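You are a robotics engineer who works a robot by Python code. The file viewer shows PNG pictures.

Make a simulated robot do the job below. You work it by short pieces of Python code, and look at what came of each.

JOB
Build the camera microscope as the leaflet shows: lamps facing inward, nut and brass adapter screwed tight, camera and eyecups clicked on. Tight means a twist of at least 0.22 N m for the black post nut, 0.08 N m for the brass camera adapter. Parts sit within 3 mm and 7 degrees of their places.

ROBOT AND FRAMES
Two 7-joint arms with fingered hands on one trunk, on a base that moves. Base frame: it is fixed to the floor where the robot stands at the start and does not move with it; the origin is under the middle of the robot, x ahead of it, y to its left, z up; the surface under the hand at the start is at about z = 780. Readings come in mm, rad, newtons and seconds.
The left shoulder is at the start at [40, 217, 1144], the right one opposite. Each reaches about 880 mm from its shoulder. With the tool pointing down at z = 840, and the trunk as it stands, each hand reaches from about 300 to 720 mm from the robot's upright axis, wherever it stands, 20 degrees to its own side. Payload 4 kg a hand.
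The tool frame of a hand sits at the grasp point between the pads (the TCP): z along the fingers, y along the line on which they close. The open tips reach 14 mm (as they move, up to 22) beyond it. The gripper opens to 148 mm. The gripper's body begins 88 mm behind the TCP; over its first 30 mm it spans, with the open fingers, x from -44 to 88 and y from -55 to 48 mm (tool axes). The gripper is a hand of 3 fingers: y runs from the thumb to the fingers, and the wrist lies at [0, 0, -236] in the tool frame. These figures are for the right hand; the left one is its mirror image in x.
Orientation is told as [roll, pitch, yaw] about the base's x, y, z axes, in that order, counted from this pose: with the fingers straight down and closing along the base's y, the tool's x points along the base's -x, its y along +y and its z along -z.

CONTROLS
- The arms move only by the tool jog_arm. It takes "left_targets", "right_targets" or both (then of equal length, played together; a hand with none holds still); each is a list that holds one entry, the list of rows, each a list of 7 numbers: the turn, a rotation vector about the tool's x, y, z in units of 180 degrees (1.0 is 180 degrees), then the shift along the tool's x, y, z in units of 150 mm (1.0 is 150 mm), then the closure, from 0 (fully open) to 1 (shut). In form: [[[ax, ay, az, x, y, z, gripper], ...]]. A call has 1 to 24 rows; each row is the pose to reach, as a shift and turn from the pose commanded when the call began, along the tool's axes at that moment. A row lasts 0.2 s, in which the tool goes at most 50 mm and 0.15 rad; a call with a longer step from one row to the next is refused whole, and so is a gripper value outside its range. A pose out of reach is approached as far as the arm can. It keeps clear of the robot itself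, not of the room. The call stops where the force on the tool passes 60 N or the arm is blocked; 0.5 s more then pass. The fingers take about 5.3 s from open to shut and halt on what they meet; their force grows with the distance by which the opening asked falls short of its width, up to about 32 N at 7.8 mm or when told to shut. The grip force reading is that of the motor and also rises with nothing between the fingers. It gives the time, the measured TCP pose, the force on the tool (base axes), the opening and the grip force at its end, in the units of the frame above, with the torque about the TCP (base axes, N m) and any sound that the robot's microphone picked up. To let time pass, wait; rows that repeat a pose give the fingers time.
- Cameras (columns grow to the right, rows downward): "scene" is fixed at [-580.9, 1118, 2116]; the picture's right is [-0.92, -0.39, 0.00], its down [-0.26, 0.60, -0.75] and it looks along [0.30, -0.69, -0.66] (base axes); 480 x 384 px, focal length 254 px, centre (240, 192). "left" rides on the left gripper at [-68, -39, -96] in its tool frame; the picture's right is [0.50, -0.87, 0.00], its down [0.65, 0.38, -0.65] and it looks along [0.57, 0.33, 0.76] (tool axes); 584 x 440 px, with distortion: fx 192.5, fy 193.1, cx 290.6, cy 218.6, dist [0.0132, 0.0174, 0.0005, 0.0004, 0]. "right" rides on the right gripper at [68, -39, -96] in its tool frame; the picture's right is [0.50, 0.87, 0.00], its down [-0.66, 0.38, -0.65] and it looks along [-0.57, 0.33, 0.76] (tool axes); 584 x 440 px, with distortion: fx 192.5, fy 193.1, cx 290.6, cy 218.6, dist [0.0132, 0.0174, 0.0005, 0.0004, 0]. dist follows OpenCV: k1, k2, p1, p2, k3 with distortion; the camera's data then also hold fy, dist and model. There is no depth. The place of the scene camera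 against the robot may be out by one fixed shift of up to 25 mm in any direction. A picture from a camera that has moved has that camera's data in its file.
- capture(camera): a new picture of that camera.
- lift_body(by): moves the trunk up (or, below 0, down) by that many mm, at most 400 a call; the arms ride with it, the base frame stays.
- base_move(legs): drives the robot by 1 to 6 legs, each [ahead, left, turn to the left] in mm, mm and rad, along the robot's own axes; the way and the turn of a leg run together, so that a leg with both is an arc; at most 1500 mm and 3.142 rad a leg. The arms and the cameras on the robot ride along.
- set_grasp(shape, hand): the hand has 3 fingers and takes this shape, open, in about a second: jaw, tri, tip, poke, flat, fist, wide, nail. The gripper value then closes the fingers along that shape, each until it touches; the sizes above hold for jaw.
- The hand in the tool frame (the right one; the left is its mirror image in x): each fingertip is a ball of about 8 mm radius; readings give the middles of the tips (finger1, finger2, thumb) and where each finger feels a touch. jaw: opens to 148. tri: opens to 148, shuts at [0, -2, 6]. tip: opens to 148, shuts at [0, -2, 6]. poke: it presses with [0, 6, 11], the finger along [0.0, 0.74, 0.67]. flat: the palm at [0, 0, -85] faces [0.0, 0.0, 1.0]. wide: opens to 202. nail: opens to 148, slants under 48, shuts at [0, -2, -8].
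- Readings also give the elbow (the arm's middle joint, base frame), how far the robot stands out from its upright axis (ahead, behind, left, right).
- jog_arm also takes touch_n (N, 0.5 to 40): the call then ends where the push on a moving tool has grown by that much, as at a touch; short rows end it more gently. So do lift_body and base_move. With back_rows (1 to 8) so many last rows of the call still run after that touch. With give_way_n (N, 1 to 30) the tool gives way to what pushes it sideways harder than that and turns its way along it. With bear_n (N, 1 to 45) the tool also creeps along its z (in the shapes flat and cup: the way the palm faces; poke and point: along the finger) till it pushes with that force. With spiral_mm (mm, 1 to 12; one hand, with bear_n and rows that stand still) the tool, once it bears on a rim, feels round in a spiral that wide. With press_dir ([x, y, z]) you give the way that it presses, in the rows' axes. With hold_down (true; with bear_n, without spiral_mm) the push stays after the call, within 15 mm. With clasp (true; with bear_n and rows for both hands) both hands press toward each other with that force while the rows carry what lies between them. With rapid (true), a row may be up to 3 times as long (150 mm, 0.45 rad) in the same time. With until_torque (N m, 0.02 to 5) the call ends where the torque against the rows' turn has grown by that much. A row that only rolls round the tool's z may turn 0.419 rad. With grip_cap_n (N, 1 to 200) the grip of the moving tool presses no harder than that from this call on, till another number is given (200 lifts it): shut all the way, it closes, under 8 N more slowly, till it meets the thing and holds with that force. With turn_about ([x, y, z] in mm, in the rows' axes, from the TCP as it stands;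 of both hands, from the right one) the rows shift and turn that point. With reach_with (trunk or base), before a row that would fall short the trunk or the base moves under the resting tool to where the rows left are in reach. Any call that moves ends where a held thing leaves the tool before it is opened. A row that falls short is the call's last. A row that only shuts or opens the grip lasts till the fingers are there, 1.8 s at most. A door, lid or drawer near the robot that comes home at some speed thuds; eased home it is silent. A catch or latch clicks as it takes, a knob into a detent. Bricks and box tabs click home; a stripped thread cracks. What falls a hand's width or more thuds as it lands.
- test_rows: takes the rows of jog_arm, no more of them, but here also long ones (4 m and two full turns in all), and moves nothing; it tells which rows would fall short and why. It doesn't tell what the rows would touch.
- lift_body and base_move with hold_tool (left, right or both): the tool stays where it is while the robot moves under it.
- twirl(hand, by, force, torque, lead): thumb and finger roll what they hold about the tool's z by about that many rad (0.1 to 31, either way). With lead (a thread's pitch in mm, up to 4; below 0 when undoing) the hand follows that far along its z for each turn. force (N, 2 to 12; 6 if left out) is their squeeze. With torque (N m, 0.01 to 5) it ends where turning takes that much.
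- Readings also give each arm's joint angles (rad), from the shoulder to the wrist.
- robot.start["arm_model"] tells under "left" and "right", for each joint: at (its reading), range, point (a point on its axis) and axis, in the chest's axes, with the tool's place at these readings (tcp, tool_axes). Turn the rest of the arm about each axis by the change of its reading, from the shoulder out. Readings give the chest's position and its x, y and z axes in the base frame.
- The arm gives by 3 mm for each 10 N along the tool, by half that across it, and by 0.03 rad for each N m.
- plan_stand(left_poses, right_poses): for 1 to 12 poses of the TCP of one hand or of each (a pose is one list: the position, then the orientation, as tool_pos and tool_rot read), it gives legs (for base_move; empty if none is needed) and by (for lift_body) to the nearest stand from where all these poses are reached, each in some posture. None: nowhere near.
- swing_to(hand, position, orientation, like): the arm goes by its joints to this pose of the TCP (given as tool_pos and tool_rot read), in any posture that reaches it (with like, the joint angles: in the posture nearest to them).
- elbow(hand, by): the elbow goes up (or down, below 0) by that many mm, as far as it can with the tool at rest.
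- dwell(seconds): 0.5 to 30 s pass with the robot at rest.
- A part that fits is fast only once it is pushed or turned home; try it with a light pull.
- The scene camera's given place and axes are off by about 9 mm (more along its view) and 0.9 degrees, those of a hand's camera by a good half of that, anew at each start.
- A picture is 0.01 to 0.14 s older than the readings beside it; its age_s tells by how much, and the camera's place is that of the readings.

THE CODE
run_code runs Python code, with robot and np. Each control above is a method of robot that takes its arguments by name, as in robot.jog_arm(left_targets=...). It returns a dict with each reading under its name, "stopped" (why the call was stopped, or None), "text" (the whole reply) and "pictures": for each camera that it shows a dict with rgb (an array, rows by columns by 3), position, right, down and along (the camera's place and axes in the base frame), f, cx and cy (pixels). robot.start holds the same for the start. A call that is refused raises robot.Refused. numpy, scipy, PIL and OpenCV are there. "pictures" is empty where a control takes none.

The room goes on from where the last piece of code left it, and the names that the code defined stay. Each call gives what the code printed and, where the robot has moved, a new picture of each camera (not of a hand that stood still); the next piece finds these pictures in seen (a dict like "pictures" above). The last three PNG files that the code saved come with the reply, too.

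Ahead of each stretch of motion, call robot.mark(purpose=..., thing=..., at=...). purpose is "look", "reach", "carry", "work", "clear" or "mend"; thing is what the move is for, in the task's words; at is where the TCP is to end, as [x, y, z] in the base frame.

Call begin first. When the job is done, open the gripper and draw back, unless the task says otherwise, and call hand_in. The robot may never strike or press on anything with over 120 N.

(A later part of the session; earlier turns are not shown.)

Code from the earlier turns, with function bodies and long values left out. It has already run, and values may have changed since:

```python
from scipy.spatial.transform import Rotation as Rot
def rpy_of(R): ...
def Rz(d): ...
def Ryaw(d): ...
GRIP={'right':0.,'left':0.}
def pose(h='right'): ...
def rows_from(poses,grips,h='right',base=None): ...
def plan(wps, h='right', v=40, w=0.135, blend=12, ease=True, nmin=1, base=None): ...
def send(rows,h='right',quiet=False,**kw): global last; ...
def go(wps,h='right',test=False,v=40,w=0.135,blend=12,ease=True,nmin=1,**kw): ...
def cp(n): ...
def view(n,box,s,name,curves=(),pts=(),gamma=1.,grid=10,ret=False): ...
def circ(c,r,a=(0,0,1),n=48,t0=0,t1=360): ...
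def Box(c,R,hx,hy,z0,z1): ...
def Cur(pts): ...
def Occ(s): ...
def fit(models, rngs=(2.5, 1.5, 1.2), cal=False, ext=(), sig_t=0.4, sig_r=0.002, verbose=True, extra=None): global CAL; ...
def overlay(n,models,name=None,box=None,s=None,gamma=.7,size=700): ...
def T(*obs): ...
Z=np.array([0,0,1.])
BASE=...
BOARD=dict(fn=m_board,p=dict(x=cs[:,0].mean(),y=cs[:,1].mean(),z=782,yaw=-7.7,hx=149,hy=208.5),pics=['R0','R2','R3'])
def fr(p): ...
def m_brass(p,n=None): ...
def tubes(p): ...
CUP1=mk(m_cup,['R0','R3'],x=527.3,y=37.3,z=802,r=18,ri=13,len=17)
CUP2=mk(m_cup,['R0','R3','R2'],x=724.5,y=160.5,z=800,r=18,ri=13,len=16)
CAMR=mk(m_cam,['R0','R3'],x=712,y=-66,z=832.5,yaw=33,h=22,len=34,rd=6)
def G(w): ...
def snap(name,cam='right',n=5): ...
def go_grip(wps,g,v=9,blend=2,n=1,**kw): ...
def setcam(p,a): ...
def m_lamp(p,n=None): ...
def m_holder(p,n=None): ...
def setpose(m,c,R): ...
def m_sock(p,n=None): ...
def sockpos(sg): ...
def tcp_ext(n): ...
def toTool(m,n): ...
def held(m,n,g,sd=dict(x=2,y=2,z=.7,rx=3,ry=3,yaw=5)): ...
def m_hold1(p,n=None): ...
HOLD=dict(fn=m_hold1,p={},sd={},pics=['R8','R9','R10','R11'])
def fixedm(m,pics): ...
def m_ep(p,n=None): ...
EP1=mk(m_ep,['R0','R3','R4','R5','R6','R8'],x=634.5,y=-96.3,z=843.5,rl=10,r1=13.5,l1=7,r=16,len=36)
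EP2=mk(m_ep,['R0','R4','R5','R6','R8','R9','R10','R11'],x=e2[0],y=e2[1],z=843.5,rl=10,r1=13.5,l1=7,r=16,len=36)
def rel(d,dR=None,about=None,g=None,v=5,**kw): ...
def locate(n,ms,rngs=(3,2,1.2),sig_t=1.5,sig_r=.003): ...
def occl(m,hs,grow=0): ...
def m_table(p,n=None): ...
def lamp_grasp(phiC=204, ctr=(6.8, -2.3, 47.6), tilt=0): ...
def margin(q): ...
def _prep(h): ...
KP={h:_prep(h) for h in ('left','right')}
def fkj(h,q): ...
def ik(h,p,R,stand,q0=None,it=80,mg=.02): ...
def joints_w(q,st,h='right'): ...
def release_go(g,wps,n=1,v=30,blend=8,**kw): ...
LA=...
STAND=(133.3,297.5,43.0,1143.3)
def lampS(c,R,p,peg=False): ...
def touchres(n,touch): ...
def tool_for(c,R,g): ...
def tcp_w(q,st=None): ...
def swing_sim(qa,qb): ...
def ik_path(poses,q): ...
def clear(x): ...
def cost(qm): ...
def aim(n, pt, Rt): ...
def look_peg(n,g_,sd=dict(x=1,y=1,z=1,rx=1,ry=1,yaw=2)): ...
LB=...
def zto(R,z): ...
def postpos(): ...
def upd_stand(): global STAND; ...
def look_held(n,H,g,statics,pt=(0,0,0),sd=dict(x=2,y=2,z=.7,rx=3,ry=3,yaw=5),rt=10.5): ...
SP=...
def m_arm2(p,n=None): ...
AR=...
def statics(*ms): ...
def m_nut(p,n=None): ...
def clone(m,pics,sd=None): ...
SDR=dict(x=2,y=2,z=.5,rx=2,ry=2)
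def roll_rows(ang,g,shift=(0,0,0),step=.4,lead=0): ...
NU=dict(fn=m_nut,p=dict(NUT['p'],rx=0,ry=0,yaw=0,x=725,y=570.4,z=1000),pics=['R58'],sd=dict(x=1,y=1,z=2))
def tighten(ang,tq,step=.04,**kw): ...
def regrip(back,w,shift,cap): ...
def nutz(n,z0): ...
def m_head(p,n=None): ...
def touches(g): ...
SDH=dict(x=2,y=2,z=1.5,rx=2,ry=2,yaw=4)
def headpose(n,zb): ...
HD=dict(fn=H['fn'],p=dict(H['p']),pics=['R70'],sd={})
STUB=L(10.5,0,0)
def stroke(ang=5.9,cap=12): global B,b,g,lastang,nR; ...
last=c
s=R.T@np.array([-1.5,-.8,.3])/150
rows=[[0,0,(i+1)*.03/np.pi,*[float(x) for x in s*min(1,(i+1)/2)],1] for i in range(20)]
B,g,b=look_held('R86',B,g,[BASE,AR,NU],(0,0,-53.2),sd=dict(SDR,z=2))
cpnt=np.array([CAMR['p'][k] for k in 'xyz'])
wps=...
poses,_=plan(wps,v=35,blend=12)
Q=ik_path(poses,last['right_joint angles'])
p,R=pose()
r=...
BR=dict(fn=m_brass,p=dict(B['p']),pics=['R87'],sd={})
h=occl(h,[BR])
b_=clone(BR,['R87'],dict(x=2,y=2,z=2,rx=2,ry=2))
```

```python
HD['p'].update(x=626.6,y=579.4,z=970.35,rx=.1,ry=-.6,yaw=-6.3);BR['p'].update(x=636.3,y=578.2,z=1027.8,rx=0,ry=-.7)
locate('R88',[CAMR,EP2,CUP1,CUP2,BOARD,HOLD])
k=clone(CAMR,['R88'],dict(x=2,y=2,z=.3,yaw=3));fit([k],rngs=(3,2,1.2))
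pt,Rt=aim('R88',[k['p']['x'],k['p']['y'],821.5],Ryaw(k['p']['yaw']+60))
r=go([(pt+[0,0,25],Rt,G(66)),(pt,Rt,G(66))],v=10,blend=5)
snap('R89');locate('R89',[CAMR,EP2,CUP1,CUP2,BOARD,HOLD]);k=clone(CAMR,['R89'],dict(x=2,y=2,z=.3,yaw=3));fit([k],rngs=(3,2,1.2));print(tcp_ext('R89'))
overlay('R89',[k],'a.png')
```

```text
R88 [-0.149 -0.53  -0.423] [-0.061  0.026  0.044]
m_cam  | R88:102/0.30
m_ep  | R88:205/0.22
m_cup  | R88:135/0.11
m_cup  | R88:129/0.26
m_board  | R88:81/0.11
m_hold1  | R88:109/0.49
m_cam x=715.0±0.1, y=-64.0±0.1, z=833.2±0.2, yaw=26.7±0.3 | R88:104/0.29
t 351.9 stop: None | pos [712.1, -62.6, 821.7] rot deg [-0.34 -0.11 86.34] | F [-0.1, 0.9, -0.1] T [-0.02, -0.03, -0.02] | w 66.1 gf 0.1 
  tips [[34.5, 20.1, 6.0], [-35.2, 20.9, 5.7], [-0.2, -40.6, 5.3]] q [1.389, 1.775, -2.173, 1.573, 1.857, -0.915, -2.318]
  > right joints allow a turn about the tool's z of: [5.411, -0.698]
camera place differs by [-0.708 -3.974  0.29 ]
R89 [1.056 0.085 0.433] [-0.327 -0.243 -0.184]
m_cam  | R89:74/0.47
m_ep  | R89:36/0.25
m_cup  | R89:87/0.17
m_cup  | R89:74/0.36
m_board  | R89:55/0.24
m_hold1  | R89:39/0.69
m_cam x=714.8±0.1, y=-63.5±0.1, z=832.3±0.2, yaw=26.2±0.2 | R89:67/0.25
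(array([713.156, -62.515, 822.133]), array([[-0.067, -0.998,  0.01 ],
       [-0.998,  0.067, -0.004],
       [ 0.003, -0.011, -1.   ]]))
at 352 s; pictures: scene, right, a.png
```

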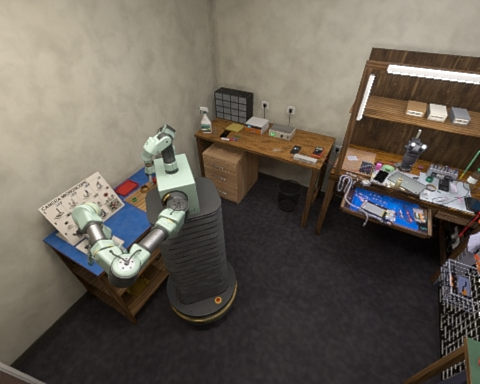

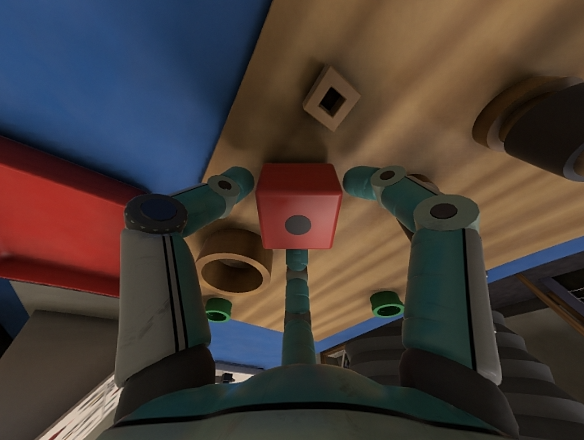

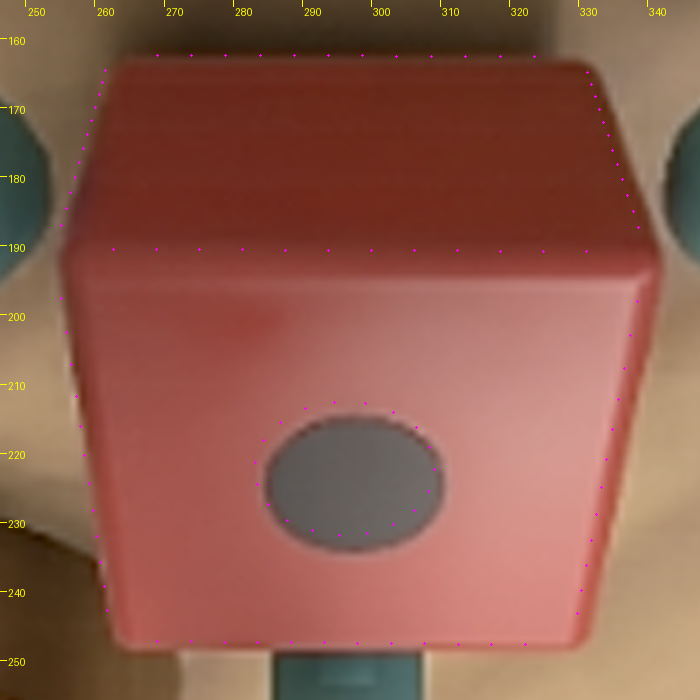

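```python
p,R=pose()
r=send(rows_from([(p+[.8,.2,-.3],R)]*2,[1,1]),grip_cap_n=7.5)
snap('R90')
def m_cam2(p,n=None):
    c,R,L=fr(p);h=p['h'];e=p['e'];l=p['len']
    S=[Occ(Box(c,R,h-.25,h-e,-l+e,-e)),Occ(Box(c,R,h-e,h-.25,-l+e,-e)),Occ(Box(c,R,h-e,h-e,-l+.25,-.25)),Cur(circ(L(0,0,p['dz']),p['rd'],R@Z,40))]
    # silhouette of the rounded box
    if n is None: return S
    cam=cp(n);o=R.T@(np.array(cam['position'])-c);lo=np.array([-h+e,-h+e,-l+e]);hi=np.array([h-e,h-e,-e])
    for ax in range(3):
        i,j=[a for a in range(3) if a!=ax]
        for si in (-1,1):
            for sj in (-1,1):
                q=np.zeros(3);q[i]=hi[i] if si>0 else lo[i];q[j]=hi[j] if sj>0 else lo[j]
                v=np.array([o[i]-q[i],o[j]-q[j]]);D=np.linalg.norm(v);a0=np.arctan2(v[1],v[0]);da=np.arccos(e/D)
                nn=max([np.array([np.cos(a0+s*da),np.sin(a0+s*da)]) for s in (1,-1)],key=lambda m:min(m[0]*si,m[1]*sj))
                ok=min(nn[0]*si,nn[1]*sj)>0
                q[i]+=e*nn[0];q[j]+=e*nn[1]
                P=np.tile(q,(20,1));P[:,ax]=np.linspace(lo[ax]+1,hi[ax]-1,20)
                if not ok: P=P*.3+[0,0,-l*.35]
                S.append(Cur(c+P@R.T))
    return S
print(CAMR['pics'])
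K=dict(fn=m_cam2,p=dict(CAMR['p'],e=2.,dz=.3,h=23.5,len=36.),pics=list(CAMR['pics'])+['R88','R89'],sd=dict(x=2,y=2,z=2,yaw=3,h=2,len=2,dz=1,rd=1,e=.5))
fit([K],rngs=(3,2,1.2,1))
overlay('R89',[K],'a.png');overlay('R88',[K],'b.png')
```

```text
t 353.6 stop: None | pos [714.8, -61.8, 820.7] rot deg [-0.34 -0.11 86.34] | F [0.2, -0.2, -0.4] T [0.03, -0.03, 0.01] | w 50.8 gf 8.3 
  tips [[28.3, 17.0, 5.9], [-21.7, 12.9, 4.7], [0.5, -36.3, 5.5]] q [1.389, 1.772, -2.176, 1.569, 1.859, -0.909, -2.32]
  > right_touch: [[26.9, 12.4, 5.2], [-16.7, 9.9, 4.4], [2.7, -28.8, 4.2]]
  > right joints allow a turn about the tool's z of: [5.411, -0.698]
camera place differs by [ 1.692 -4.074  1.09 ]
['R0', 'R3', 'R4', 'R8', 'R9', 'R38']
m_cam2 x=714.9±0.0, y=-63.6±0.0, z=833.1±0.1, yaw=26.3±0.1, h=23.3±0.1, len=36.2±0.2, dz=0.4±0.1, rd=8.0±0.0, e=1.6±0.2 | R0:143/0.20 R3:157/0.30 R4:144/0.21 R8:119/0.30 R9:136/0.16 R38:156/0.27 R88:160/0.20 R89:97/0.28
at 354 s; pictures: scene, right, a.png, b.png
```

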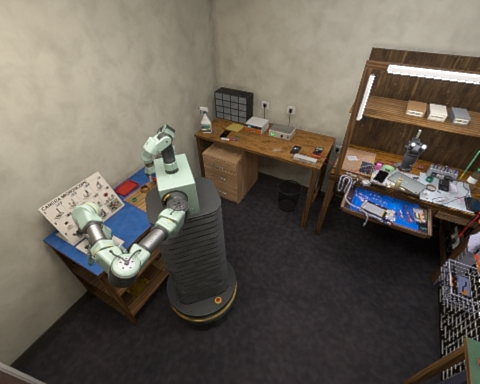

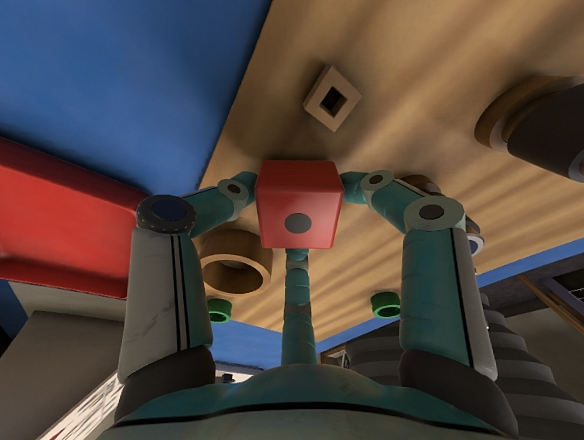

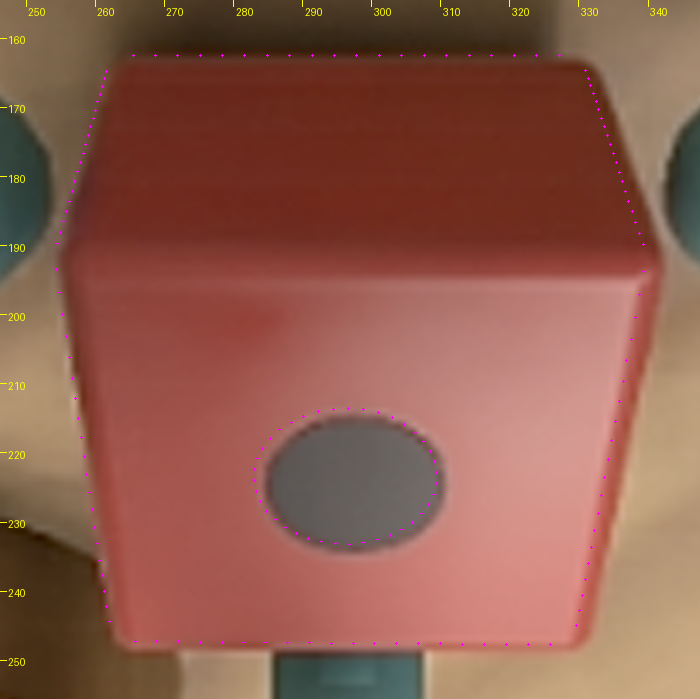

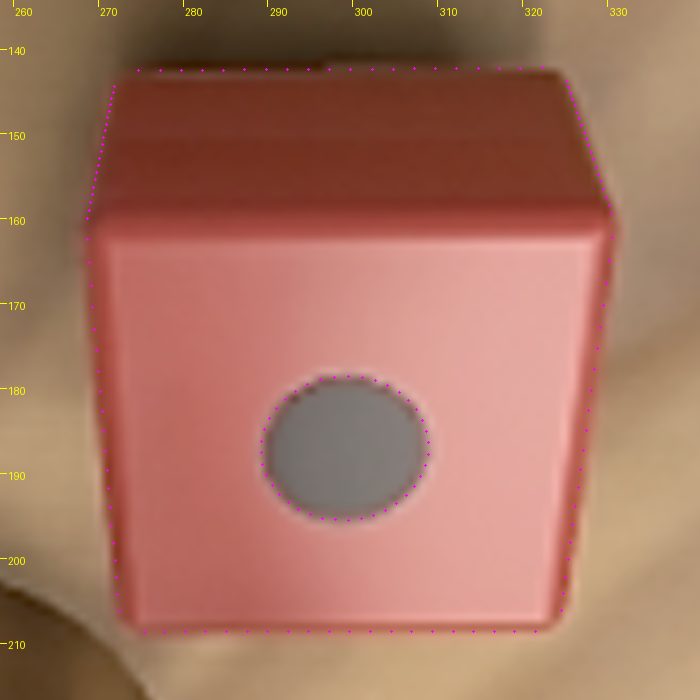

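```python
K['p'].update(rx=0,ry=0)
locate('R90',[K,CUP1,CUP2,BOARD])
K=clone(K,['R90'],dict(x=2,y=2,z=.5,rx=2,ry=2,yaw=4));fit([K],rngs=(3,2,1.2));g=toTool(K,'R90');print(g)
p,R=pose();c,Rb,L=fr(BR['p']);ATOP=L(0,0,0);KL=46.3
th,Rk=tool_for(ATOP+[0,0,KL+12],Rz(np.radians(-5.5+90)),g);print(th,np.degrees(rpy_of(Rk)))
wps=[(p+[0,0,45],R,None),([705,60,990],Ryaw(98),None),([660,400,1105],Ryaw(132),None),(th+[0,0,30],Rk,None),(th,Rk,None)]
t=go(wps,test=True)
if 'every row' in t['text']:
    robot.mark(purpose='carry',thing='red camera',at=[float(th[0]),float(th[1]),float(th[2]-20)])
    r=go(wps[:1],v=10,grip_cap_n=11)
    if not r['stopped'] and r['right_grip_width']>40:
        r=go(wps[1:],v=38,blend=18)
        K,g,b=look_held('R91',K,g,[BASE,HD,BR,LA,LB,AR,NU],(0,0,-KL),sd=dict(x=2,y=2,z=1,rx=2,ry=2,yaw=4));print(ATOP-b,K['p'])
        overlay('R91',[K,occl(BR,[K]),occl(HD,[K,BR]),occl(AR,[HD,K])],'a.png')
```

```text
R90 [-1.421  2.037 -0.168] [-0.295 -0.315  0.319]
m_cam2  | R90:95/0.42
m_cup  | R90:84/0.13
m_cup  | R90:66/0.64
m_board  | R90:56/0.19
m_cam2 x=716.1±0.1, y=-64.4±0.1, z=835.0±0.1, rx=0.1±0.2, ry=0.5±0.3, yaw=26.5±0.2 | R90:107/0.13
(array([  4.524,  -3.168, -14.399]), array([[-0.497, -0.868,  0.005],
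       [-0.867,  0.497, -0.021],
       [ 0.016, -0.014, -1.   ]]))
[ 635.894  583.483 1071.617] [-1.203  0.266 61.657]
27 rows: every row is in reach
right fingertips at the last pose, as now bent (base frame): [[606.0, 566.0, 1064.0], [634.0, 609.0, 1064.0], [665.0, 567.0, 1065.0]]
t 355.6 stop: None | pos [714.3, -62.2, 865.7] rot deg [-0.34 -0.11 86.34] | F [1.0, -0.1, -1.2] T [0.08, 0.0, -0.02] | w 50.5 gf 10.6 
  tips [[28.3, 17.0, 5.9], [-21.0, 12.3, 4.5], [0.2, -34.4, 4.5]] q [1.452, 1.866, -2.053, 1.641, 1.869, -1.133, -2.246]
  > right_touch: [[26.0, 11.6, 5.3], [-15.7, 8.6, 4.4], [2.9, -28.8, 4.9]]
  > right joints allow a turn about the tool's z of: [5.236, -0.698]
t 362.5 stop: None | pos [635.2, 584.3, 1069.1] rot deg [-1.15  0.63 61.99] | F [0.3, -1.2, -1.4] T [0.02, 0.0, 0.01] | w 50.0 gf 10.7 
  tips [[28.3, 17.0, 5.9], [-21.0, 12.3, 4.5], [0.2, -34.4, 4.5]] q [1.723, 0.436, -1.689, 1.44, 2.306, -1.888, -0.302]
  > right_touch: [[26.4, 12.2, 4.7], [-16.3, 9.4, 4.9], [2.7, -30.3, 5.5]]
  > right joints allow a turn about the tool's z of: [3.84, -3.316]
R91 [-1.315 -0.483  0.131] [-0.209 -0.251 -0.068]
<lambda>  | R91:139/0.20
<lambda>  | R91:189/0.10
<lambda>  | R91:68/0.21
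<lambda>  | R91:137/0.52
<lambda>  | 
<lambda>  | R91:297/0.20
<lambda>  | R91:113/0.20
m_cam2 x=634.2±0.1, y=577.9±0.1, z=1083.3±0.1, rx=-0.1±0.2, ry=-0.2±0.3, yaw=2.6±0.2 | R91:110/0.21
in hand [  5.244  -3.412 -13.963] point [ 634.346  577.798 1037.04 ]
[ 1.954  0.402 -9.24 ] {'x': np.float64(634.1909853411619), 'y': np.float64(577.9041892749), 'z': np.float64(1083.3398137922327), 'yaw': np.float64(2.5636438367257854), 'h': np.float64(23.288413366021235), 'len': np.float64(36.1536586735655), 'rd': np.float64(8.045752486077616), 'e': np.float64(1.5585330623865128), 'dz': np.float64(0.4427009370204068), 'rx': np.float64(-0.13134001836238782), 'ry': np.float64(-0.1915706768034475)}
at 363 s; pictures: scene, right, a.png
```

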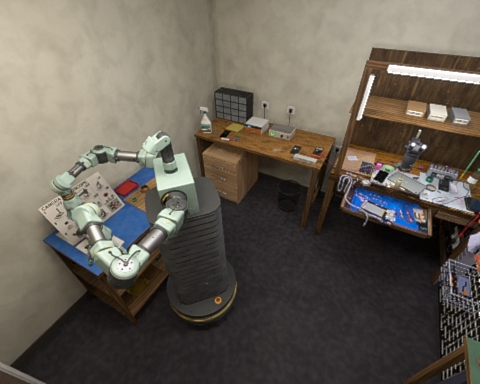

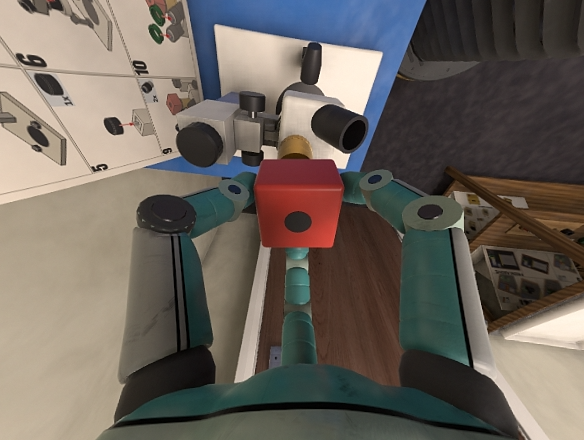

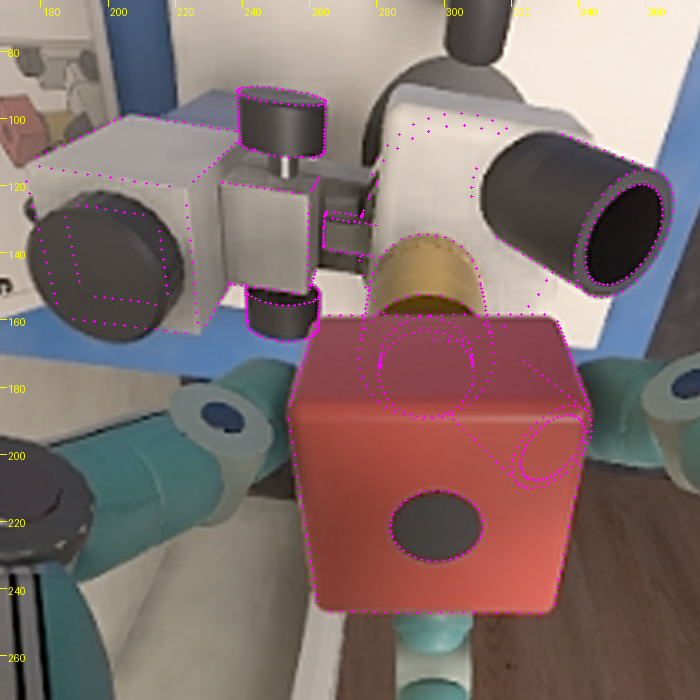

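```python
SDK=dict(x=2,y=2,z=1,rx=2,ry=2,yaw=4)
Rk=Rot.from_rotvec([0,np.radians(-.6),0]).as_matrix()@Rz(-5.5);print(Rk)
t,Rt=tool_for(ATOP+Rk@[0,0,KL+1.5],Rk,g);p1,R1=aim('R91',t,Rt);print(p1,np.degrees(rpy_of(R1)))
assert abs(np.degrees(rpy_of(R1))[2]-54)<3
r=go([(p1,R1,None)],v=3,w=.06,touch_n=4)
K,g,b=look_held('R92',K,g,[BASE,HD,BR,LA,LB,AR,NU],(0,0,-KL),sd=SDK);print(ATOP-b)
overlay('R92',[K,occl(BR,[K]),occl(HD,[K,BR]),occl(AR,[HD,K])],'a.png')
```

```text
[[ 0.995  0.096 -0.01 ]
 [-0.096  0.995  0.   ]
 [ 0.01   0.001  1.   ]]
[ 637.746  584.619 1061.378] [-1.4    0.251 53.929]
t 364.0 stop: None | pos [637.5, 585.4, 1060.6] rot deg [-1.55  0.4  53.8 ] | F [-0.3, 0.3, -1.1] T [0.01, -0.04, 0.01] | w 50.0 gf 10.6 
  tips [[28.3, 17.0, 5.9], [-21.0, 12.3, 4.5], [0.2, -34.4, 4.5]] q [1.723, 0.428, -1.719, 1.428, 2.286, -1.85, -0.183]
  > right_touch: [[25.7, 11.7, 5.1], [-16.1, 9.6, 4.1], [3.2, -29.3, 5.1]]
  > right joints allow a turn about the tool's z of: [3.665, -3.316]
camera place differs by [-1.111 -2.561 -0.007]
R92 [-1.229  0.877 -0.005] [-0.084 -0.271 -0.12 ]
<lambda>  | R92:112/0.19
<lambda>  | R92:182/0.11
<lambda>  | R92:62/0.30
<lambda>  | R92:125/0.51
<lambda>  | 
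<lambda>  | R92:246/0.21
<lambda>  | R92:75/0.28
m_cam2 x=635.7±0.1, y=580.1±0.1, z=1075.1±0.1, rx=0.1±0.2, ry=-1.1±0.3, yaw=-5.9±0.2 | R92:109/0.19
in hand [  5.416  -3.628 -14.343] point [ 636.563  580.142 1028.783]
[-0.263 -1.942 -0.983]
at 364 s; pictures: scene, right, a.png
```

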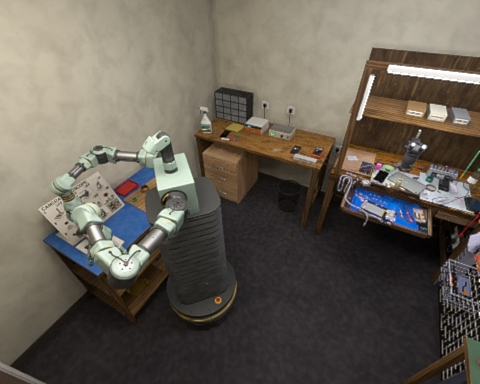

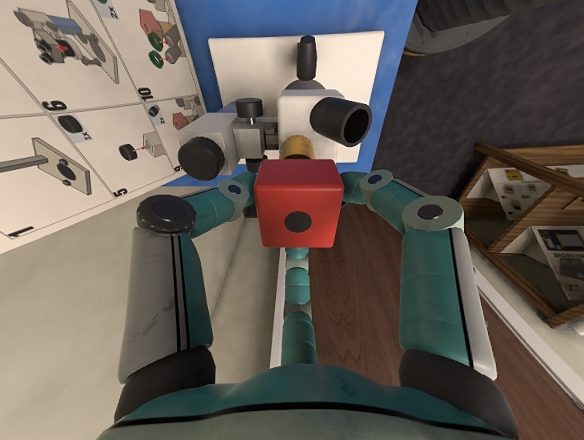

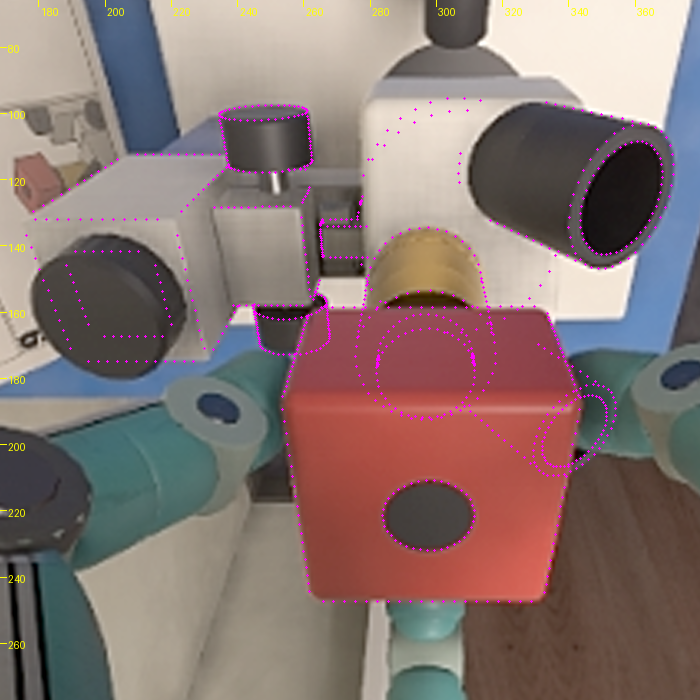

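```python
def snd(r): print([l for l in r['text'].split('\n') if any(w in l.lower() for w in ('sound','click','hear','crack','thud','micro'))])
p,R=pose();d=np.array([-.1,-1.6,0])
r=go([(p+d+[0,0,-.5],R,None),(p+d+[0,0,-13],R,None)],v=1.5,blend=.5,touch_n=5);snd(r)
K,g,b=look_held('R93',K,g,[BASE,HD,BR,LA,LB,AR,NU],(0,0,-KL),sd=SDK);print(ATOP-b)
```

```text
t 367.1 stop: stopped in row 12 (right hand): the force on the tool changed by as much as was asked; the commanded pose now lies on the row's line, as far along as the tool got | pos [637.9, 583.6, 1051.7] rot deg [-1.55  0.4  53.8 ] | F [0.4, 1.4, 2.9] T [0.06, -0.02, 0.01] | w 50.5 gf 11.1 
  tips [[29.0, 15.9, 4.8], [-21.0, 12.3, 4.5], [-0.3, -35.3, 4.8]] q [1.703, 0.435, -1.719, 1.44, 2.264, -1.834, -0.185]
  > right_touch: [[25.3, 12.6, 4.9], [-15.2, 8.5, 5.0], [3.8, -29.7, 4.3]]
  > right joints allow a turn about the tool's z of: [3.665, -3.316]
  > heard: snap
  > stopped in row 12 (right hand): the force on the tool changed by as much as was asked; the commanded pose now lies on the row's line, as far along as the tool got
['heard: snap']
R93 [-1.867  0.682 -0.906] [-0.093 -0.236 -0.166]
<lambda>  | R93:108/0.17
<lambda>  | R93:193/0.10
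<lambda>  | R93:28/0.35
<lambda>  | R93:123/0.51
<lambda>  | 
<lambda>  | R93:226/0.21
<lambda>  | R93:65/0.29
m_cam2 x=636.1±0.1, y=578.1±0.1, z=1065.7±0.2, rx=0.4±0.2, ry=0.1±0.3, yaw=-6.1±0.2 | R93:107/0.18
in hand [  5.057  -4.223 -14.796] point [ 636.036  578.407 1019.446]
[ 0.264 -0.207  8.354]
at 367 s; pictures: scene, right
```

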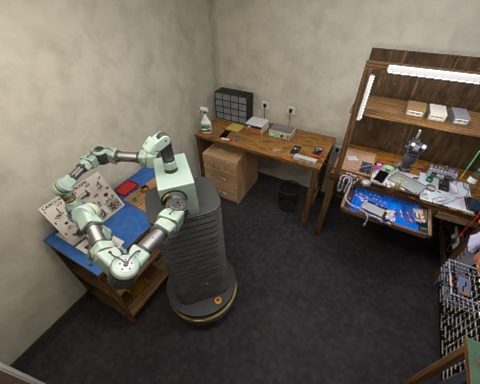

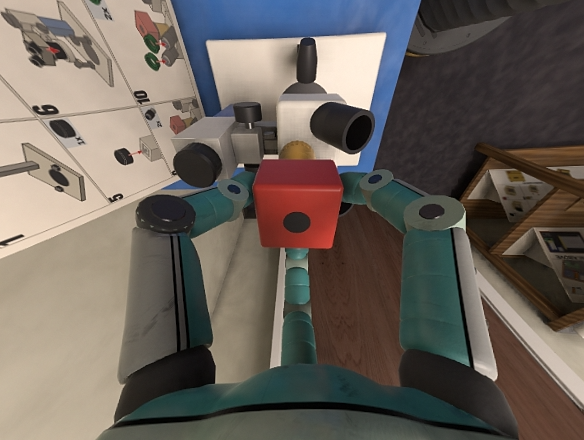

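```python
p,R=pose()
robot.mark(purpose='work',thing='red camera',at=[float(p[0]),float(p[1]),float(p[2]+2)])
r=send(rows_from([(p+[0,0.1,z],R) for z in (.9,1.8,2.6,2.6,2.6)],[1]*5));snd(r)
K,g,b=look_held('R94',K,g,[BASE,HD,BR,LA,LB,AR,NU],(0,0,-KL),sd=SDK);print(ATOP-b)
```

```text
t 368.2 stop: None | pos [638.6, 582.8, 1051.5] rot deg [-1.43  0.29 53.69] | F [-1.2, 1.2, -5.3] T [0.07, 0.02, -0.04] | w 50.5 gf 11.2 
  tips [[29.0, 15.9, 4.8], [-21.0, 12.3, 4.5], [0.1, -33.8, 4.9]] q [1.705, 0.438, -1.719, 1.445, 2.264, -1.834, -0.183]
  > right_mean force: [-1.04, 0.64, -3.57]
  > right_touch: [[26.8, 12.5, 5.4], [-15.5, 9.0, 5.0], [3.1, -30.3, 5.2]]
  > right joints allow a turn about the tool's z of: [3.665, -3.316]
[]
R94 [-2.468  1.415 -0.014] [-0.193 -0.256 -0.049]
<lambda>  | R94:107/0.19
<lambda>  | R94:190/0.10
<lambda>  | R94:26/0.30
<lambda>  | R94:129/0.60
<lambda>  | 
<lambda>  | R94:225/0.21
<lambda>  | R94:66/0.40
m_cam2 x=636.1±0.1, y=577.9±0.1, z=1066.1±0.1, rx=0.5±0.2, ry=0.1±0.3, yaw=-5.8±0.2 | R94:106/0.19
in hand [  5.158  -4.203 -14.419] point [ 636.098  578.283 1019.755]
[ 0.202 -0.083  8.045]
at 368 s; pictures: scene
```

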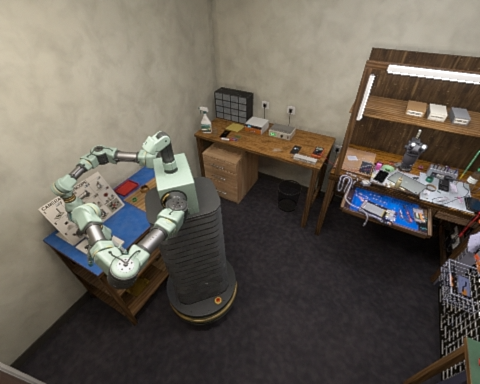

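```python
KS=dict(fn=m_cam2,p=dict(K['p']),pics=['R94'],sd={});KS['p'].update(z=1065.9)
tt,a=tubes(HD['p']); print(tt,a,EP1['p'])
q0=last['right_joint angles']
for psi in (24,144):
    for m in tt:
        for s in (23,70):
            Rt=zto(Ryaw(psi),-a);q,e=ik('right',m+s*a,Rt,STAND,q0 if psi==24 else [1.39,.41,-1.21,1.52,2.26,-2.34,-1.42]);print(psi,m,s,q,round(e,1))
for nm,E in (('1',EP1),('2',EP2)):
    for psi in (55,70,90):
        print(nm,psi,ik('right',[E['p']['x'],E['p']['y'],832],Ryaw(psi),STAND,[1.389, 1.775, -2.173, 1.573, 1.857, -0.915, -2.318]))
print(KP['right'][7])
```

```text
[array([ 596.231,  613.847, 1002.973]), array([ 589.429,  552.219, 1002.794])] [-0.497  0.052  0.866] {'x': np.float64(633.3941375043441), 'y': np.float64(-96.40432046713336), 'z': np.float64(845.414250681054), 'rl': np.float64(9.953215798711968), 'r1': np.float64(12.622134722381933), 'l1': np.float64(9.060846778134332), 'r': np.float64(16.00621901259753), 'len': np.float64(36.243253073362624)}
24 [ 596.231  613.847 1002.973] 23 [ 1.822  0.112 -2.048  1.636  1.98  -1.787  0.83 ] 0.0
24 [ 596.231  613.847 1002.973] 70 [ 1.924  0.074 -2.036  1.663  2.097 -1.806  0.854] 0.0
24 [ 589.429  552.219 1002.794] 23 [ 1.871  0.223 -2.081  1.905  1.953 -1.79   0.983] 0.0
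24 [ 589.429  552.219 1002.794] 70 [ 1.979  0.18  -2.06   1.933  2.074 -1.793  0.999] 0.0
144 [ 596.231  613.847 1002.973] 23 [ 1.483  0.194 -1.567  1.636  2.028 -2.45  -1.013] 0.0
144 [ 596.231  613.847 1002.973] 70 [ 1.61   0.155 -1.609  1.664  2.174 -2.447 -0.94 ] 0.0
144 [ 589.429  552.219 1002.794] 23 [ 1.533  0.322 -1.644  1.906  2.106 -2.44  -0.853] 0.0
144 [ 589.429  552.219 1002.794] 70 [ 1.664  0.274 -1.67   1.933  2.242 -2.423 -0.791] 0.0
1 55 (array([ 1.302,  1.969, -2.164,  1.772,  1.72 , -0.851, -1.753]), np.float64(0.0007575609592847156))
1 70 (array([ 1.326,  1.975, -2.173,  1.772,  1.717, -0.868, -2.011]), np.float64(0.01102763734074667))
1 90 (array([ 1.354,  1.983, -2.184,  1.772,  1.714, -0.889, -2.357]), np.float64(0.0013435807852216217))
2 55 (array([ 1.337,  2.032, -2.222,  1.612,  1.894, -0.831, -2.067]), np.float64(0.017352171812170213))
2 70 (array([ 1.363,  2.041, -2.227,  1.612,  1.884, -0.853, -2.319]), np.float64(0.0006670522431540977))
2 90 (array([ 1.393,  2.052, -2.232,  1.612,  1.873, -0.879, -2.658]), np.float64(0.057100223250627975))
[[-1.152  2.967]
 [-0.401  2.566]
 [-2.566  2.566]
 [ 0.035  2.513]
 [-2.862  2.862]
 [-2.862  2.862]
 [-3.002  3.002]]
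at 368 s; pictures: none, as the robot has not moved
```

```python
p,R=pose();e1=np.array([EP1['p'][k] for k in 'xyz'])
wps=[(p+[0,0,48],R,G(68)),([665,380,1075],Ryaw(56),G(56)),([660,60,950],Ryaw(58),G(56)),([e1[0],e1[1],878],Ryaw(58),G(56))]
t=go(wps,test=True)
if 'every row' in t['text']:
    robot.mark(purpose='clear',thing='red camera',at=[float(x) for x in wps[0][0]])
    r=release_go(G(68),wps[:1],v=12);snd(r)
    snap('R95')
    if not r['stopped']:
        robot.mark(purpose='reach',thing='first eyepiece',at=[float(e1[0]),float(e1[1]),831.4])
        r=go(wps[1:],v=40,blend=25)
        snap('R96')
    locate('R95',[occl(m,[o for o in (HD,BR,KS,SP,LA,LB,AR,NU) if o is not m]) for m in (BASE,LA,AR,NU)])
    h=clone(HD,['R95'],SDH);h=occl(h,[BR,KS]);fit([h],rngs=(3,2,1.2))
    k=clone(KS,['R95'],SDK);fit([k],rngs=(3,2,1.2))
    overlay('R95',[h,k,AR,NU],'a.png')
    locate('R96',[EP1,EP2,CUP1,CUP2,BOARD,HOLD])
    E=clone(EP1,['R96'],dict(x=2,y=2,z=.3));fit([E],rngs=(3,2,1.2))
    overlay('R96',[E,EP2],'b.png')
```

```text
22 rows: every row is in reach
right fingertips at the last pose, as now bent (base frame): [[604.0, -112.0, 873.0], [634.0, -71.0, 874.0], [662.0, -113.0, 873.0]]
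t 371.0 stop: None | pos [637.2, 584.4, 1100.0] rot deg [-1.6  0.4 53.8] | F [-0.2, 0.3, 0.6] T [0.01, 0.0, -0.01] | w 69.0 gf 0.0 
  tips [[36.0, 21.1, 4.2], [-35.6, 21.0, 6.1], [-0.5, -42.3, 4.7]] q [1.798, 0.424, -1.721, 1.412, 2.382, -1.913, -0.169]
  > right joints allow a turn about the tool's z of: [3.665, -3.316]
[]
camera place differs by [-0.489 -2.703 -2.271]
t 375.7 stop: None | pos [631.9, -99.5, 876.8] rot deg [ 0.4  -0.11 57.81] | F [0.0, 0.1, 0.2] T [0.04, -0.01, -0.02] | w 55.4 gf 0.0 
  tips [[30.7, 18.3, 5.0], [-31.2, 18.1, 6.0], [0.1, -36.3, 6.1]] q [1.728, 2.192, -2.114, 1.84, 1.775, -1.417, -1.712]
  > right joints allow a turn about the tool's z of: [4.887, -1.396]
camera place differs by [-1.098 -2.167  0.788]
R95 [-1.179  0.793  0.989] [-0.044 -0.153  0.063]
<lambda>  | R95:123/0.18
<lambda>  | R95:139/0.41
<lambda>  | R95:274/0.21
<lambda>  | R95:117/0.30
<lambda> x=626.5±0.1, y=579.6±0.1, z=969.6±0.3, rx=0.4±0.2, ry=-0.4±0.2, yaw=-6.1±0.1 | R95:248/0.12
m_cam2 x=636.3±0.1, y=577.4±0.2, z=1066.7±0.2, rx=0.6±0.3, ry=-0.5±0.4, yaw=-6.3±0.2 | R95:160/0.20
R96 [ 0.457 -0.223 -0.691] [0.128 0.041 0.009]
m_ep  | R96:204/0.20
m_ep  | R96:204/0.18
m_cup  | R96:133/0.18
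m_cup  | R96:135/0.24
m_board  | R96:65/0.15
m_hold1  | R96:161/0.34
m_ep x=633.4±0.0, y=-96.3±0.1, z=845.1±0.2 | R96:204/0.19
at 376 s; pictures: scene, right, a.png, b.png
```

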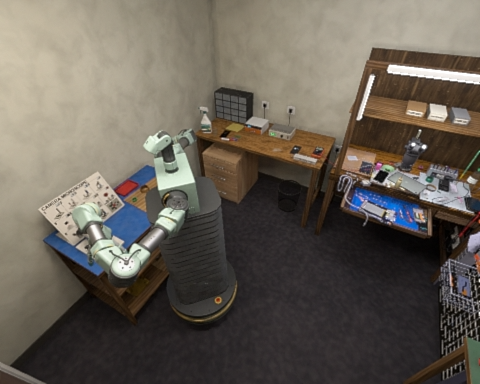

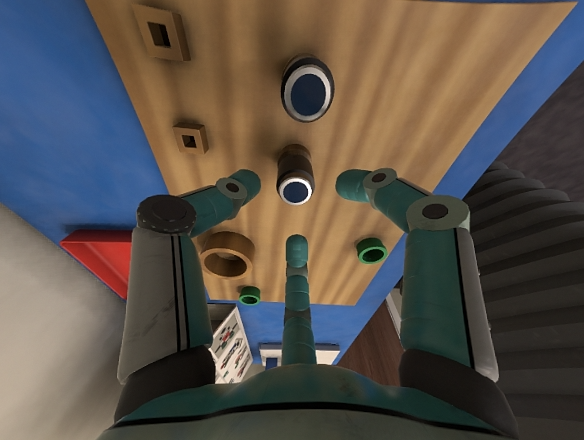

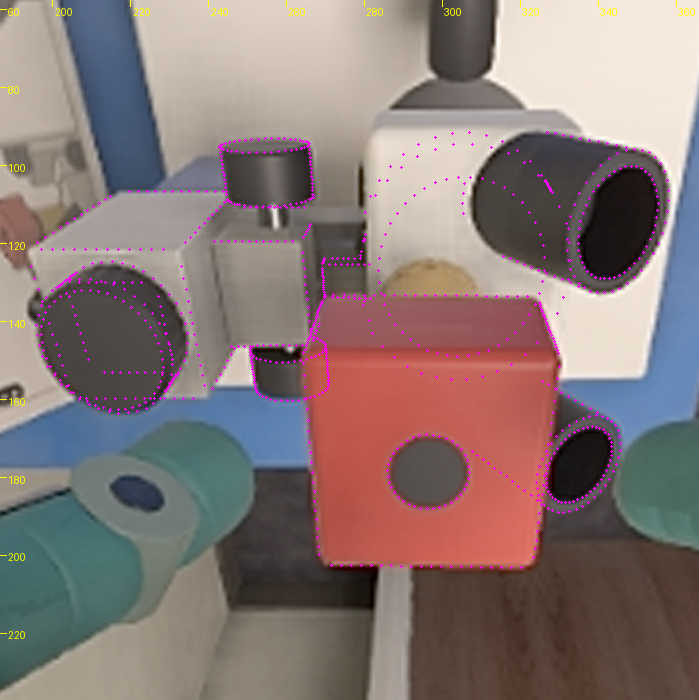

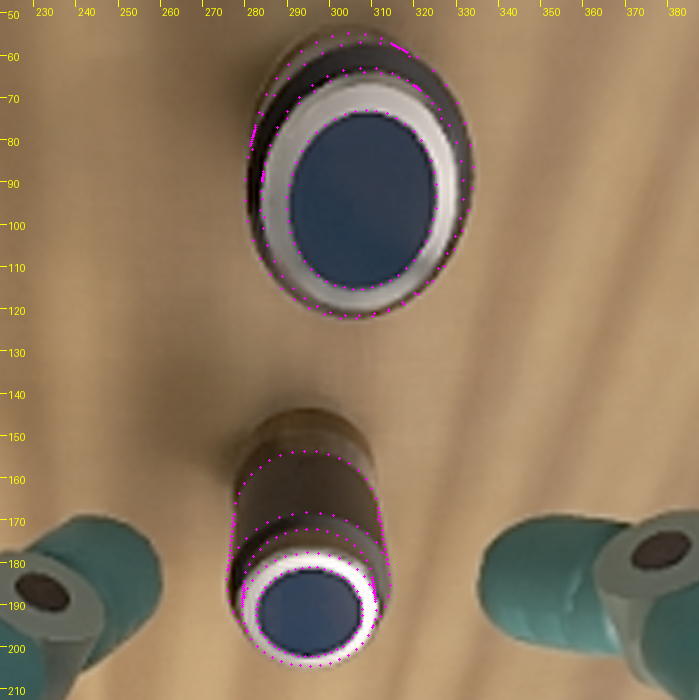

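```python
KS['p'].update(x=636.1,y=577.8,z=1066.2,rx=.4,ry=-.3,yaw=-6.1);HD['p'].update(yaw=-6.2,rx=.2)
pt,Rt=aim('R96',[E['p']['x'],E['p']['y'],831.],Ryaw(58))
r=go([(pt+[0,0,22],Rt,G(44)),(pt,Rt,G(44))],v=10,blend=4)
snap('R97');locate('R97',[EP1,EP2,CUP1,CUP2,BOARD,HOLD]);E=clone(EP1,['R97'],dict(x=2,y=2,z=.3));fit([E],rngs=(3,2,1.2));t=tcp_ext('R97')[0];print(t)
d=np.array([E['p']['x'],E['p']['y'],831.])-t;print(d)
if np.linalg.norm(d)<3.5:
    p,R=pose();r=send(rows_from([(p+d*.8,R)]*2,[1,1]),grip_cap_n=7.5)
    snap('R98');locate('R98',[EP2,CUP1,CUP2,BOARD,HOLD,EP1]);E=clone(EP1,['R98'],dict(x=2,y=2,z=.3,rx=3,ry=3));E['p'].update(rx=0,ry=0,yaw=0);fit([E],rngs=(3,2,1.2));g=toTool(E,'R98');print(g)
    overlay('R98',[E],'a.png')
```

```text
t 378.3 stop: None | pos [633.3, -92.7, 831.1] rot deg [-0.23 -0.29 57.7 ] | F [0.3, -0.1, -0.8] T [0.0, -0.02, 0.02] | w 42.7 gf 0.1 
  tips [[26.2, 14.5, 6.7], [-26.0, 15.2, 6.1], [-0.5, -29.2, 5.4]] q [1.84, 2.168, -2.304, 1.785, 1.655, -1.306, -1.721]
  > right joints allow a turn about the tool's z of: [4.712, -1.222]
R97 [-0.016  0.287 -0.97 ] [0.06  0.062 0.124]
m_ep  | R97:174/0.31
m_ep  | R97:197/0.18
m_cup  | R97:77/0.24
m_cup  | R97:130/0.28
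m_board  | R97:56/0.31
m_hold1  | R97:140/0.40
m_ep x=633.4±0.0, y=-96.2±0.1, z=845.2±0.2 | R97:174/0.27
[633.284 -92.413 830.13 ]
[ 0.101 -3.836  0.87 ]
at 378 s; pictures: scene, right
```

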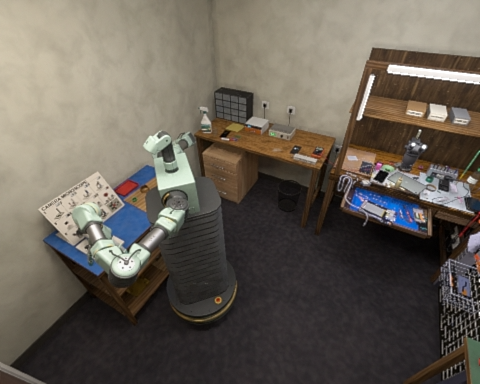

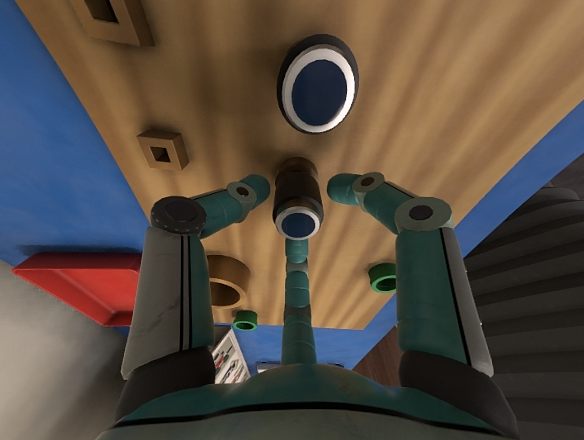

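```python
p,R=pose();r=send(rows_from([(p+d*.85,R)]*3,[GRIP['right'],1,1]),grip_cap_n=7.5)
snap('R98');locate('R98',[EP2,CUP1,CUP2,BOARD,HOLD,EP1]);E=clone(EP1,['R98'],dict(x=2,y=2,z=.3,rx=3,ry=3));E['p'].update(rx=0,ry=0,yaw=0);fit([E],rngs=(3,2,1.2));g=toTool(E,'R98');print(g)
overlay('R98',[E],'a.png')
tt,a=tubes(HD['p']);RE=zto(Ryaw(24),-a);print(np.degrees(rpy_of(RE)))
p,R=pose();EL=58.6
th=tt[0]+a*(EL+g[0][2]+12)
wps=[(p+[0,0,45],R,None),([655,90,990],Ryaw(52),None),([610,400,1100],zto(Ryaw(34),-a+[0,0,-.7]),None),(th+a*45,RE,None),(th,RE,None)]
t=go(wps,test=True);print(th)
```

```text
t 380.0 stop: None | pos [634.2, -95.5, 830.4] rot deg [-0.29 -0.29 57.81] | F [0.4, -0.9, -0.1] T [-0.01, -0.02, -0.02] | w 26.2 gf 5.3 
  tips [[19.5, 11.7, 5.8], [-18.6, 11.3, 5.1], [0.3, -21.1, 6.7]] q [1.836, 2.169, -2.299, 1.78, 1.658, -1.306, -1.73]
  > right_mean force: [0.16, -0.62, -0.01]
  > right_touch: [[13.2, 10.0, 6.1], [-14.2, 6.6, 4.9], [1.2, -14.9, 5.7]]
  > right joints allow a turn about the tool's z of: [4.712, -1.222]
R98 [-0.747  0.273  0.316] [ 0.021  0.12  -0.001]
m_ep  | R98:198/0.21
m_cup  | R98:68/0.18
m_cup  | R98:133/0.26
m_board  | R98:56/0.22
m_hold1  | R98:150/0.41
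m_ep  | R98:109/0.52
m_ep x=632.3±0.1, y=-94.7±0.2, z=845.4±0.2, rx=-1.3±0.3, ry=-1.1±0.3 | R98:124/0.24
(array([  0.119,   1.206, -14.726]), array([[-0.533, -0.846, -0.013],
       [-0.846,  0.532,  0.026],
       [-0.015,  0.025, -1.   ]]))
[-15.965 -25.707  27.665]
24 rows: every row is in reach
right fingertips at the last pose, as now bent (base frame): [[549.0, 619.0, 1034.0], [579.0, 634.0, 1051.0], [575.0, 597.0, 1050.0]]
[ 568.397  616.529 1051.434]
at 380 s; pictures: scene, right, a.png
```

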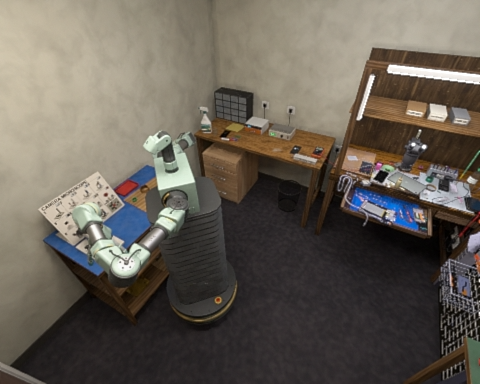

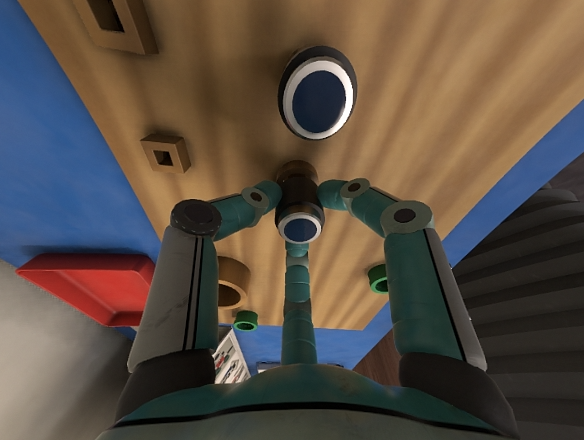

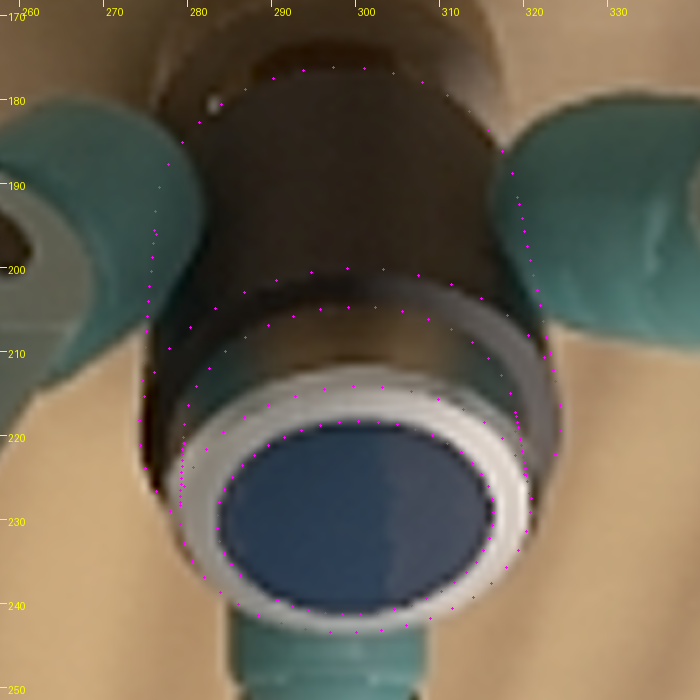

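```python
e2=dict(fn=m_ep,p=dict(EP2['p'],r1=13.5,l1=8.),pics=list(EP2['pics'])+['R88','R96','R97','R98'],sd=dict(x=1,y=1,z=1,r1=.5,l1=1,r=.5,len=1,rl=.5));fit([e2],rngs=(1.5,1.2,1))
e1m=dict(fn=m_ep,p=dict(EP1['p'],r1=13.5,l1=8.),pics=list(EP1['pics'])+['R96','R97'],sd=dict(x=1,y=1,z=1,r1=.5,l1=1,r=.5,len=1,rl=.5));fit([e1m],rngs=(1.5,1.2,1))
robot.mark(purpose='carry',thing='first eyepiece',at=[float(x) for x in tt[0]+a*21.5])
r=go(wps[:1],v=8,grip_cap_n=9)
if not r['stopped'] and r['right_grip_width']>22:
    r=go(wps[1:],v=38,blend=18)
    for k_ in ('r1','l1','r','len','rl'): E['p'][k_]=EP2['p'][k_]=(e2['p'][k_]+e1m['p'][k_])/2
    E['p'].update(bl=22.4,br=11.4)
    MS=[BASE,HD,BR,KS,LA,LB,AR,NU]
    E,g,b=look_held('R99',E,g,MS,(0,0,-EL),sd=SDR);print(tt[0]-b,fr(E['p'])[1][:,2],a)
    overlay('R99',[E,occl(HD,[E,KS,BR]),occl(KS,[E])],'a.png');view('R99',(255,135,345,255),8,'b.png',gamma=.6)
```

```text
m_ep x=624.9±0.0, y=-160.9±0.0, z=845.3±0.0, r1=13.5±0.0, l1=8.0±0.0, r=16.0±0.0, len=36.3±0.1, rl=9.9±0.0 | R0:194/0.20 R4:117/0.19 R5:105/0.21 R6:78/0.40 R8:100/0.22 R9:204/0.28 R10:181/0.50 R11:175/0.51 R88:203/0.23 R96:201/0.18 R97:197/0.21 R98:197/0.19
m_ep x=633.4±0.0, y=-96.4±0.0, z=844.9±0.1, r1=13.6±0.0, l1=7.8±0.1, r=16.0±0.0, len=35.7±0.2, rl=9.9±0.0 | R0:195/0.20 R3:201/0.19 R4:113/0.20 R5:168/0.24 R8:162/0.20 R38:72/0.22 R96:200/0.18 R97:176/0.21
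t 382.0 stop: None | pos [634.6, -95.5, 876.3] rot deg [-0.29 -0.23 58.27] | F [-0.2, -0.2, -0.8] T [-0.01, -0.05, 0.02] | w 25.9 gf 8.9 
  tips [[18.8, 10.5, 5.8], [-17.5, 11.6, 5.0], [0.0, -20.0, 5.7]] q [1.724, 2.187, -2.121, 1.854, 1.752, -1.401, -1.702]
  > right_touch: [[15.0, 8.1, 5.6], [-13.8, 7.3, 4.8], [1.1, -15.2, 7.2]]
  > right joints allow a turn about the tool's z of: [4.712, -1.396]
t 387.4 stop: None | pos [570.9, 618.5, 1050.6] rot deg [-16.33 -25.73  27.73] | F [-0.6, -1.0, -0.5] T [0.01, -0.02, 0.03] | w 26.7 gf 6.0 
  tips [[18.8, 10.5, 5.8], [-19.2, 10.2, 5.1], [-0.1, -21.0, 5.9]] q [1.714, 0.154, -1.794, 1.667, 2.065, -2.147, 1.002]
  > right_touch: [[15.4, 8.1, 5.9], [-13.9, 5.9, 4.7], [1.2, -15.5, 6.3]]
  > right joints allow a turn about the tool's z of: [2.443, -4.363]
R99 [-2.031  0.281 -0.434] [-0.09  -0.188  0.085]
<lambda>  | R99:180/0.21
<lambda>  | R99:208/0.22
<lambda>  | R99:64/0.51
<lambda>  | R99:59/0.20
<lambda>  | R99:77/0.49
<lambda>  | R99:160/0.40
<lambda>  | R99:137/0.30
<lambda>  | R99:26/0.20
m_ep x=560.6±0.2, y=619.8±0.2, z=1062.3±0.2, rx=-3.4±0.1, ry=-31.0±0.1 | R99:145/0.20
in hand [  0.853   0.657 -14.695] point [ 590.723  616.405 1012.166]
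[ 5.447 -2.668 -9.135] [-0.514  0.059  0.856] [-0.497  0.05   0.866]
at 387 s; pictures: scene, right, a.png, b.png
```

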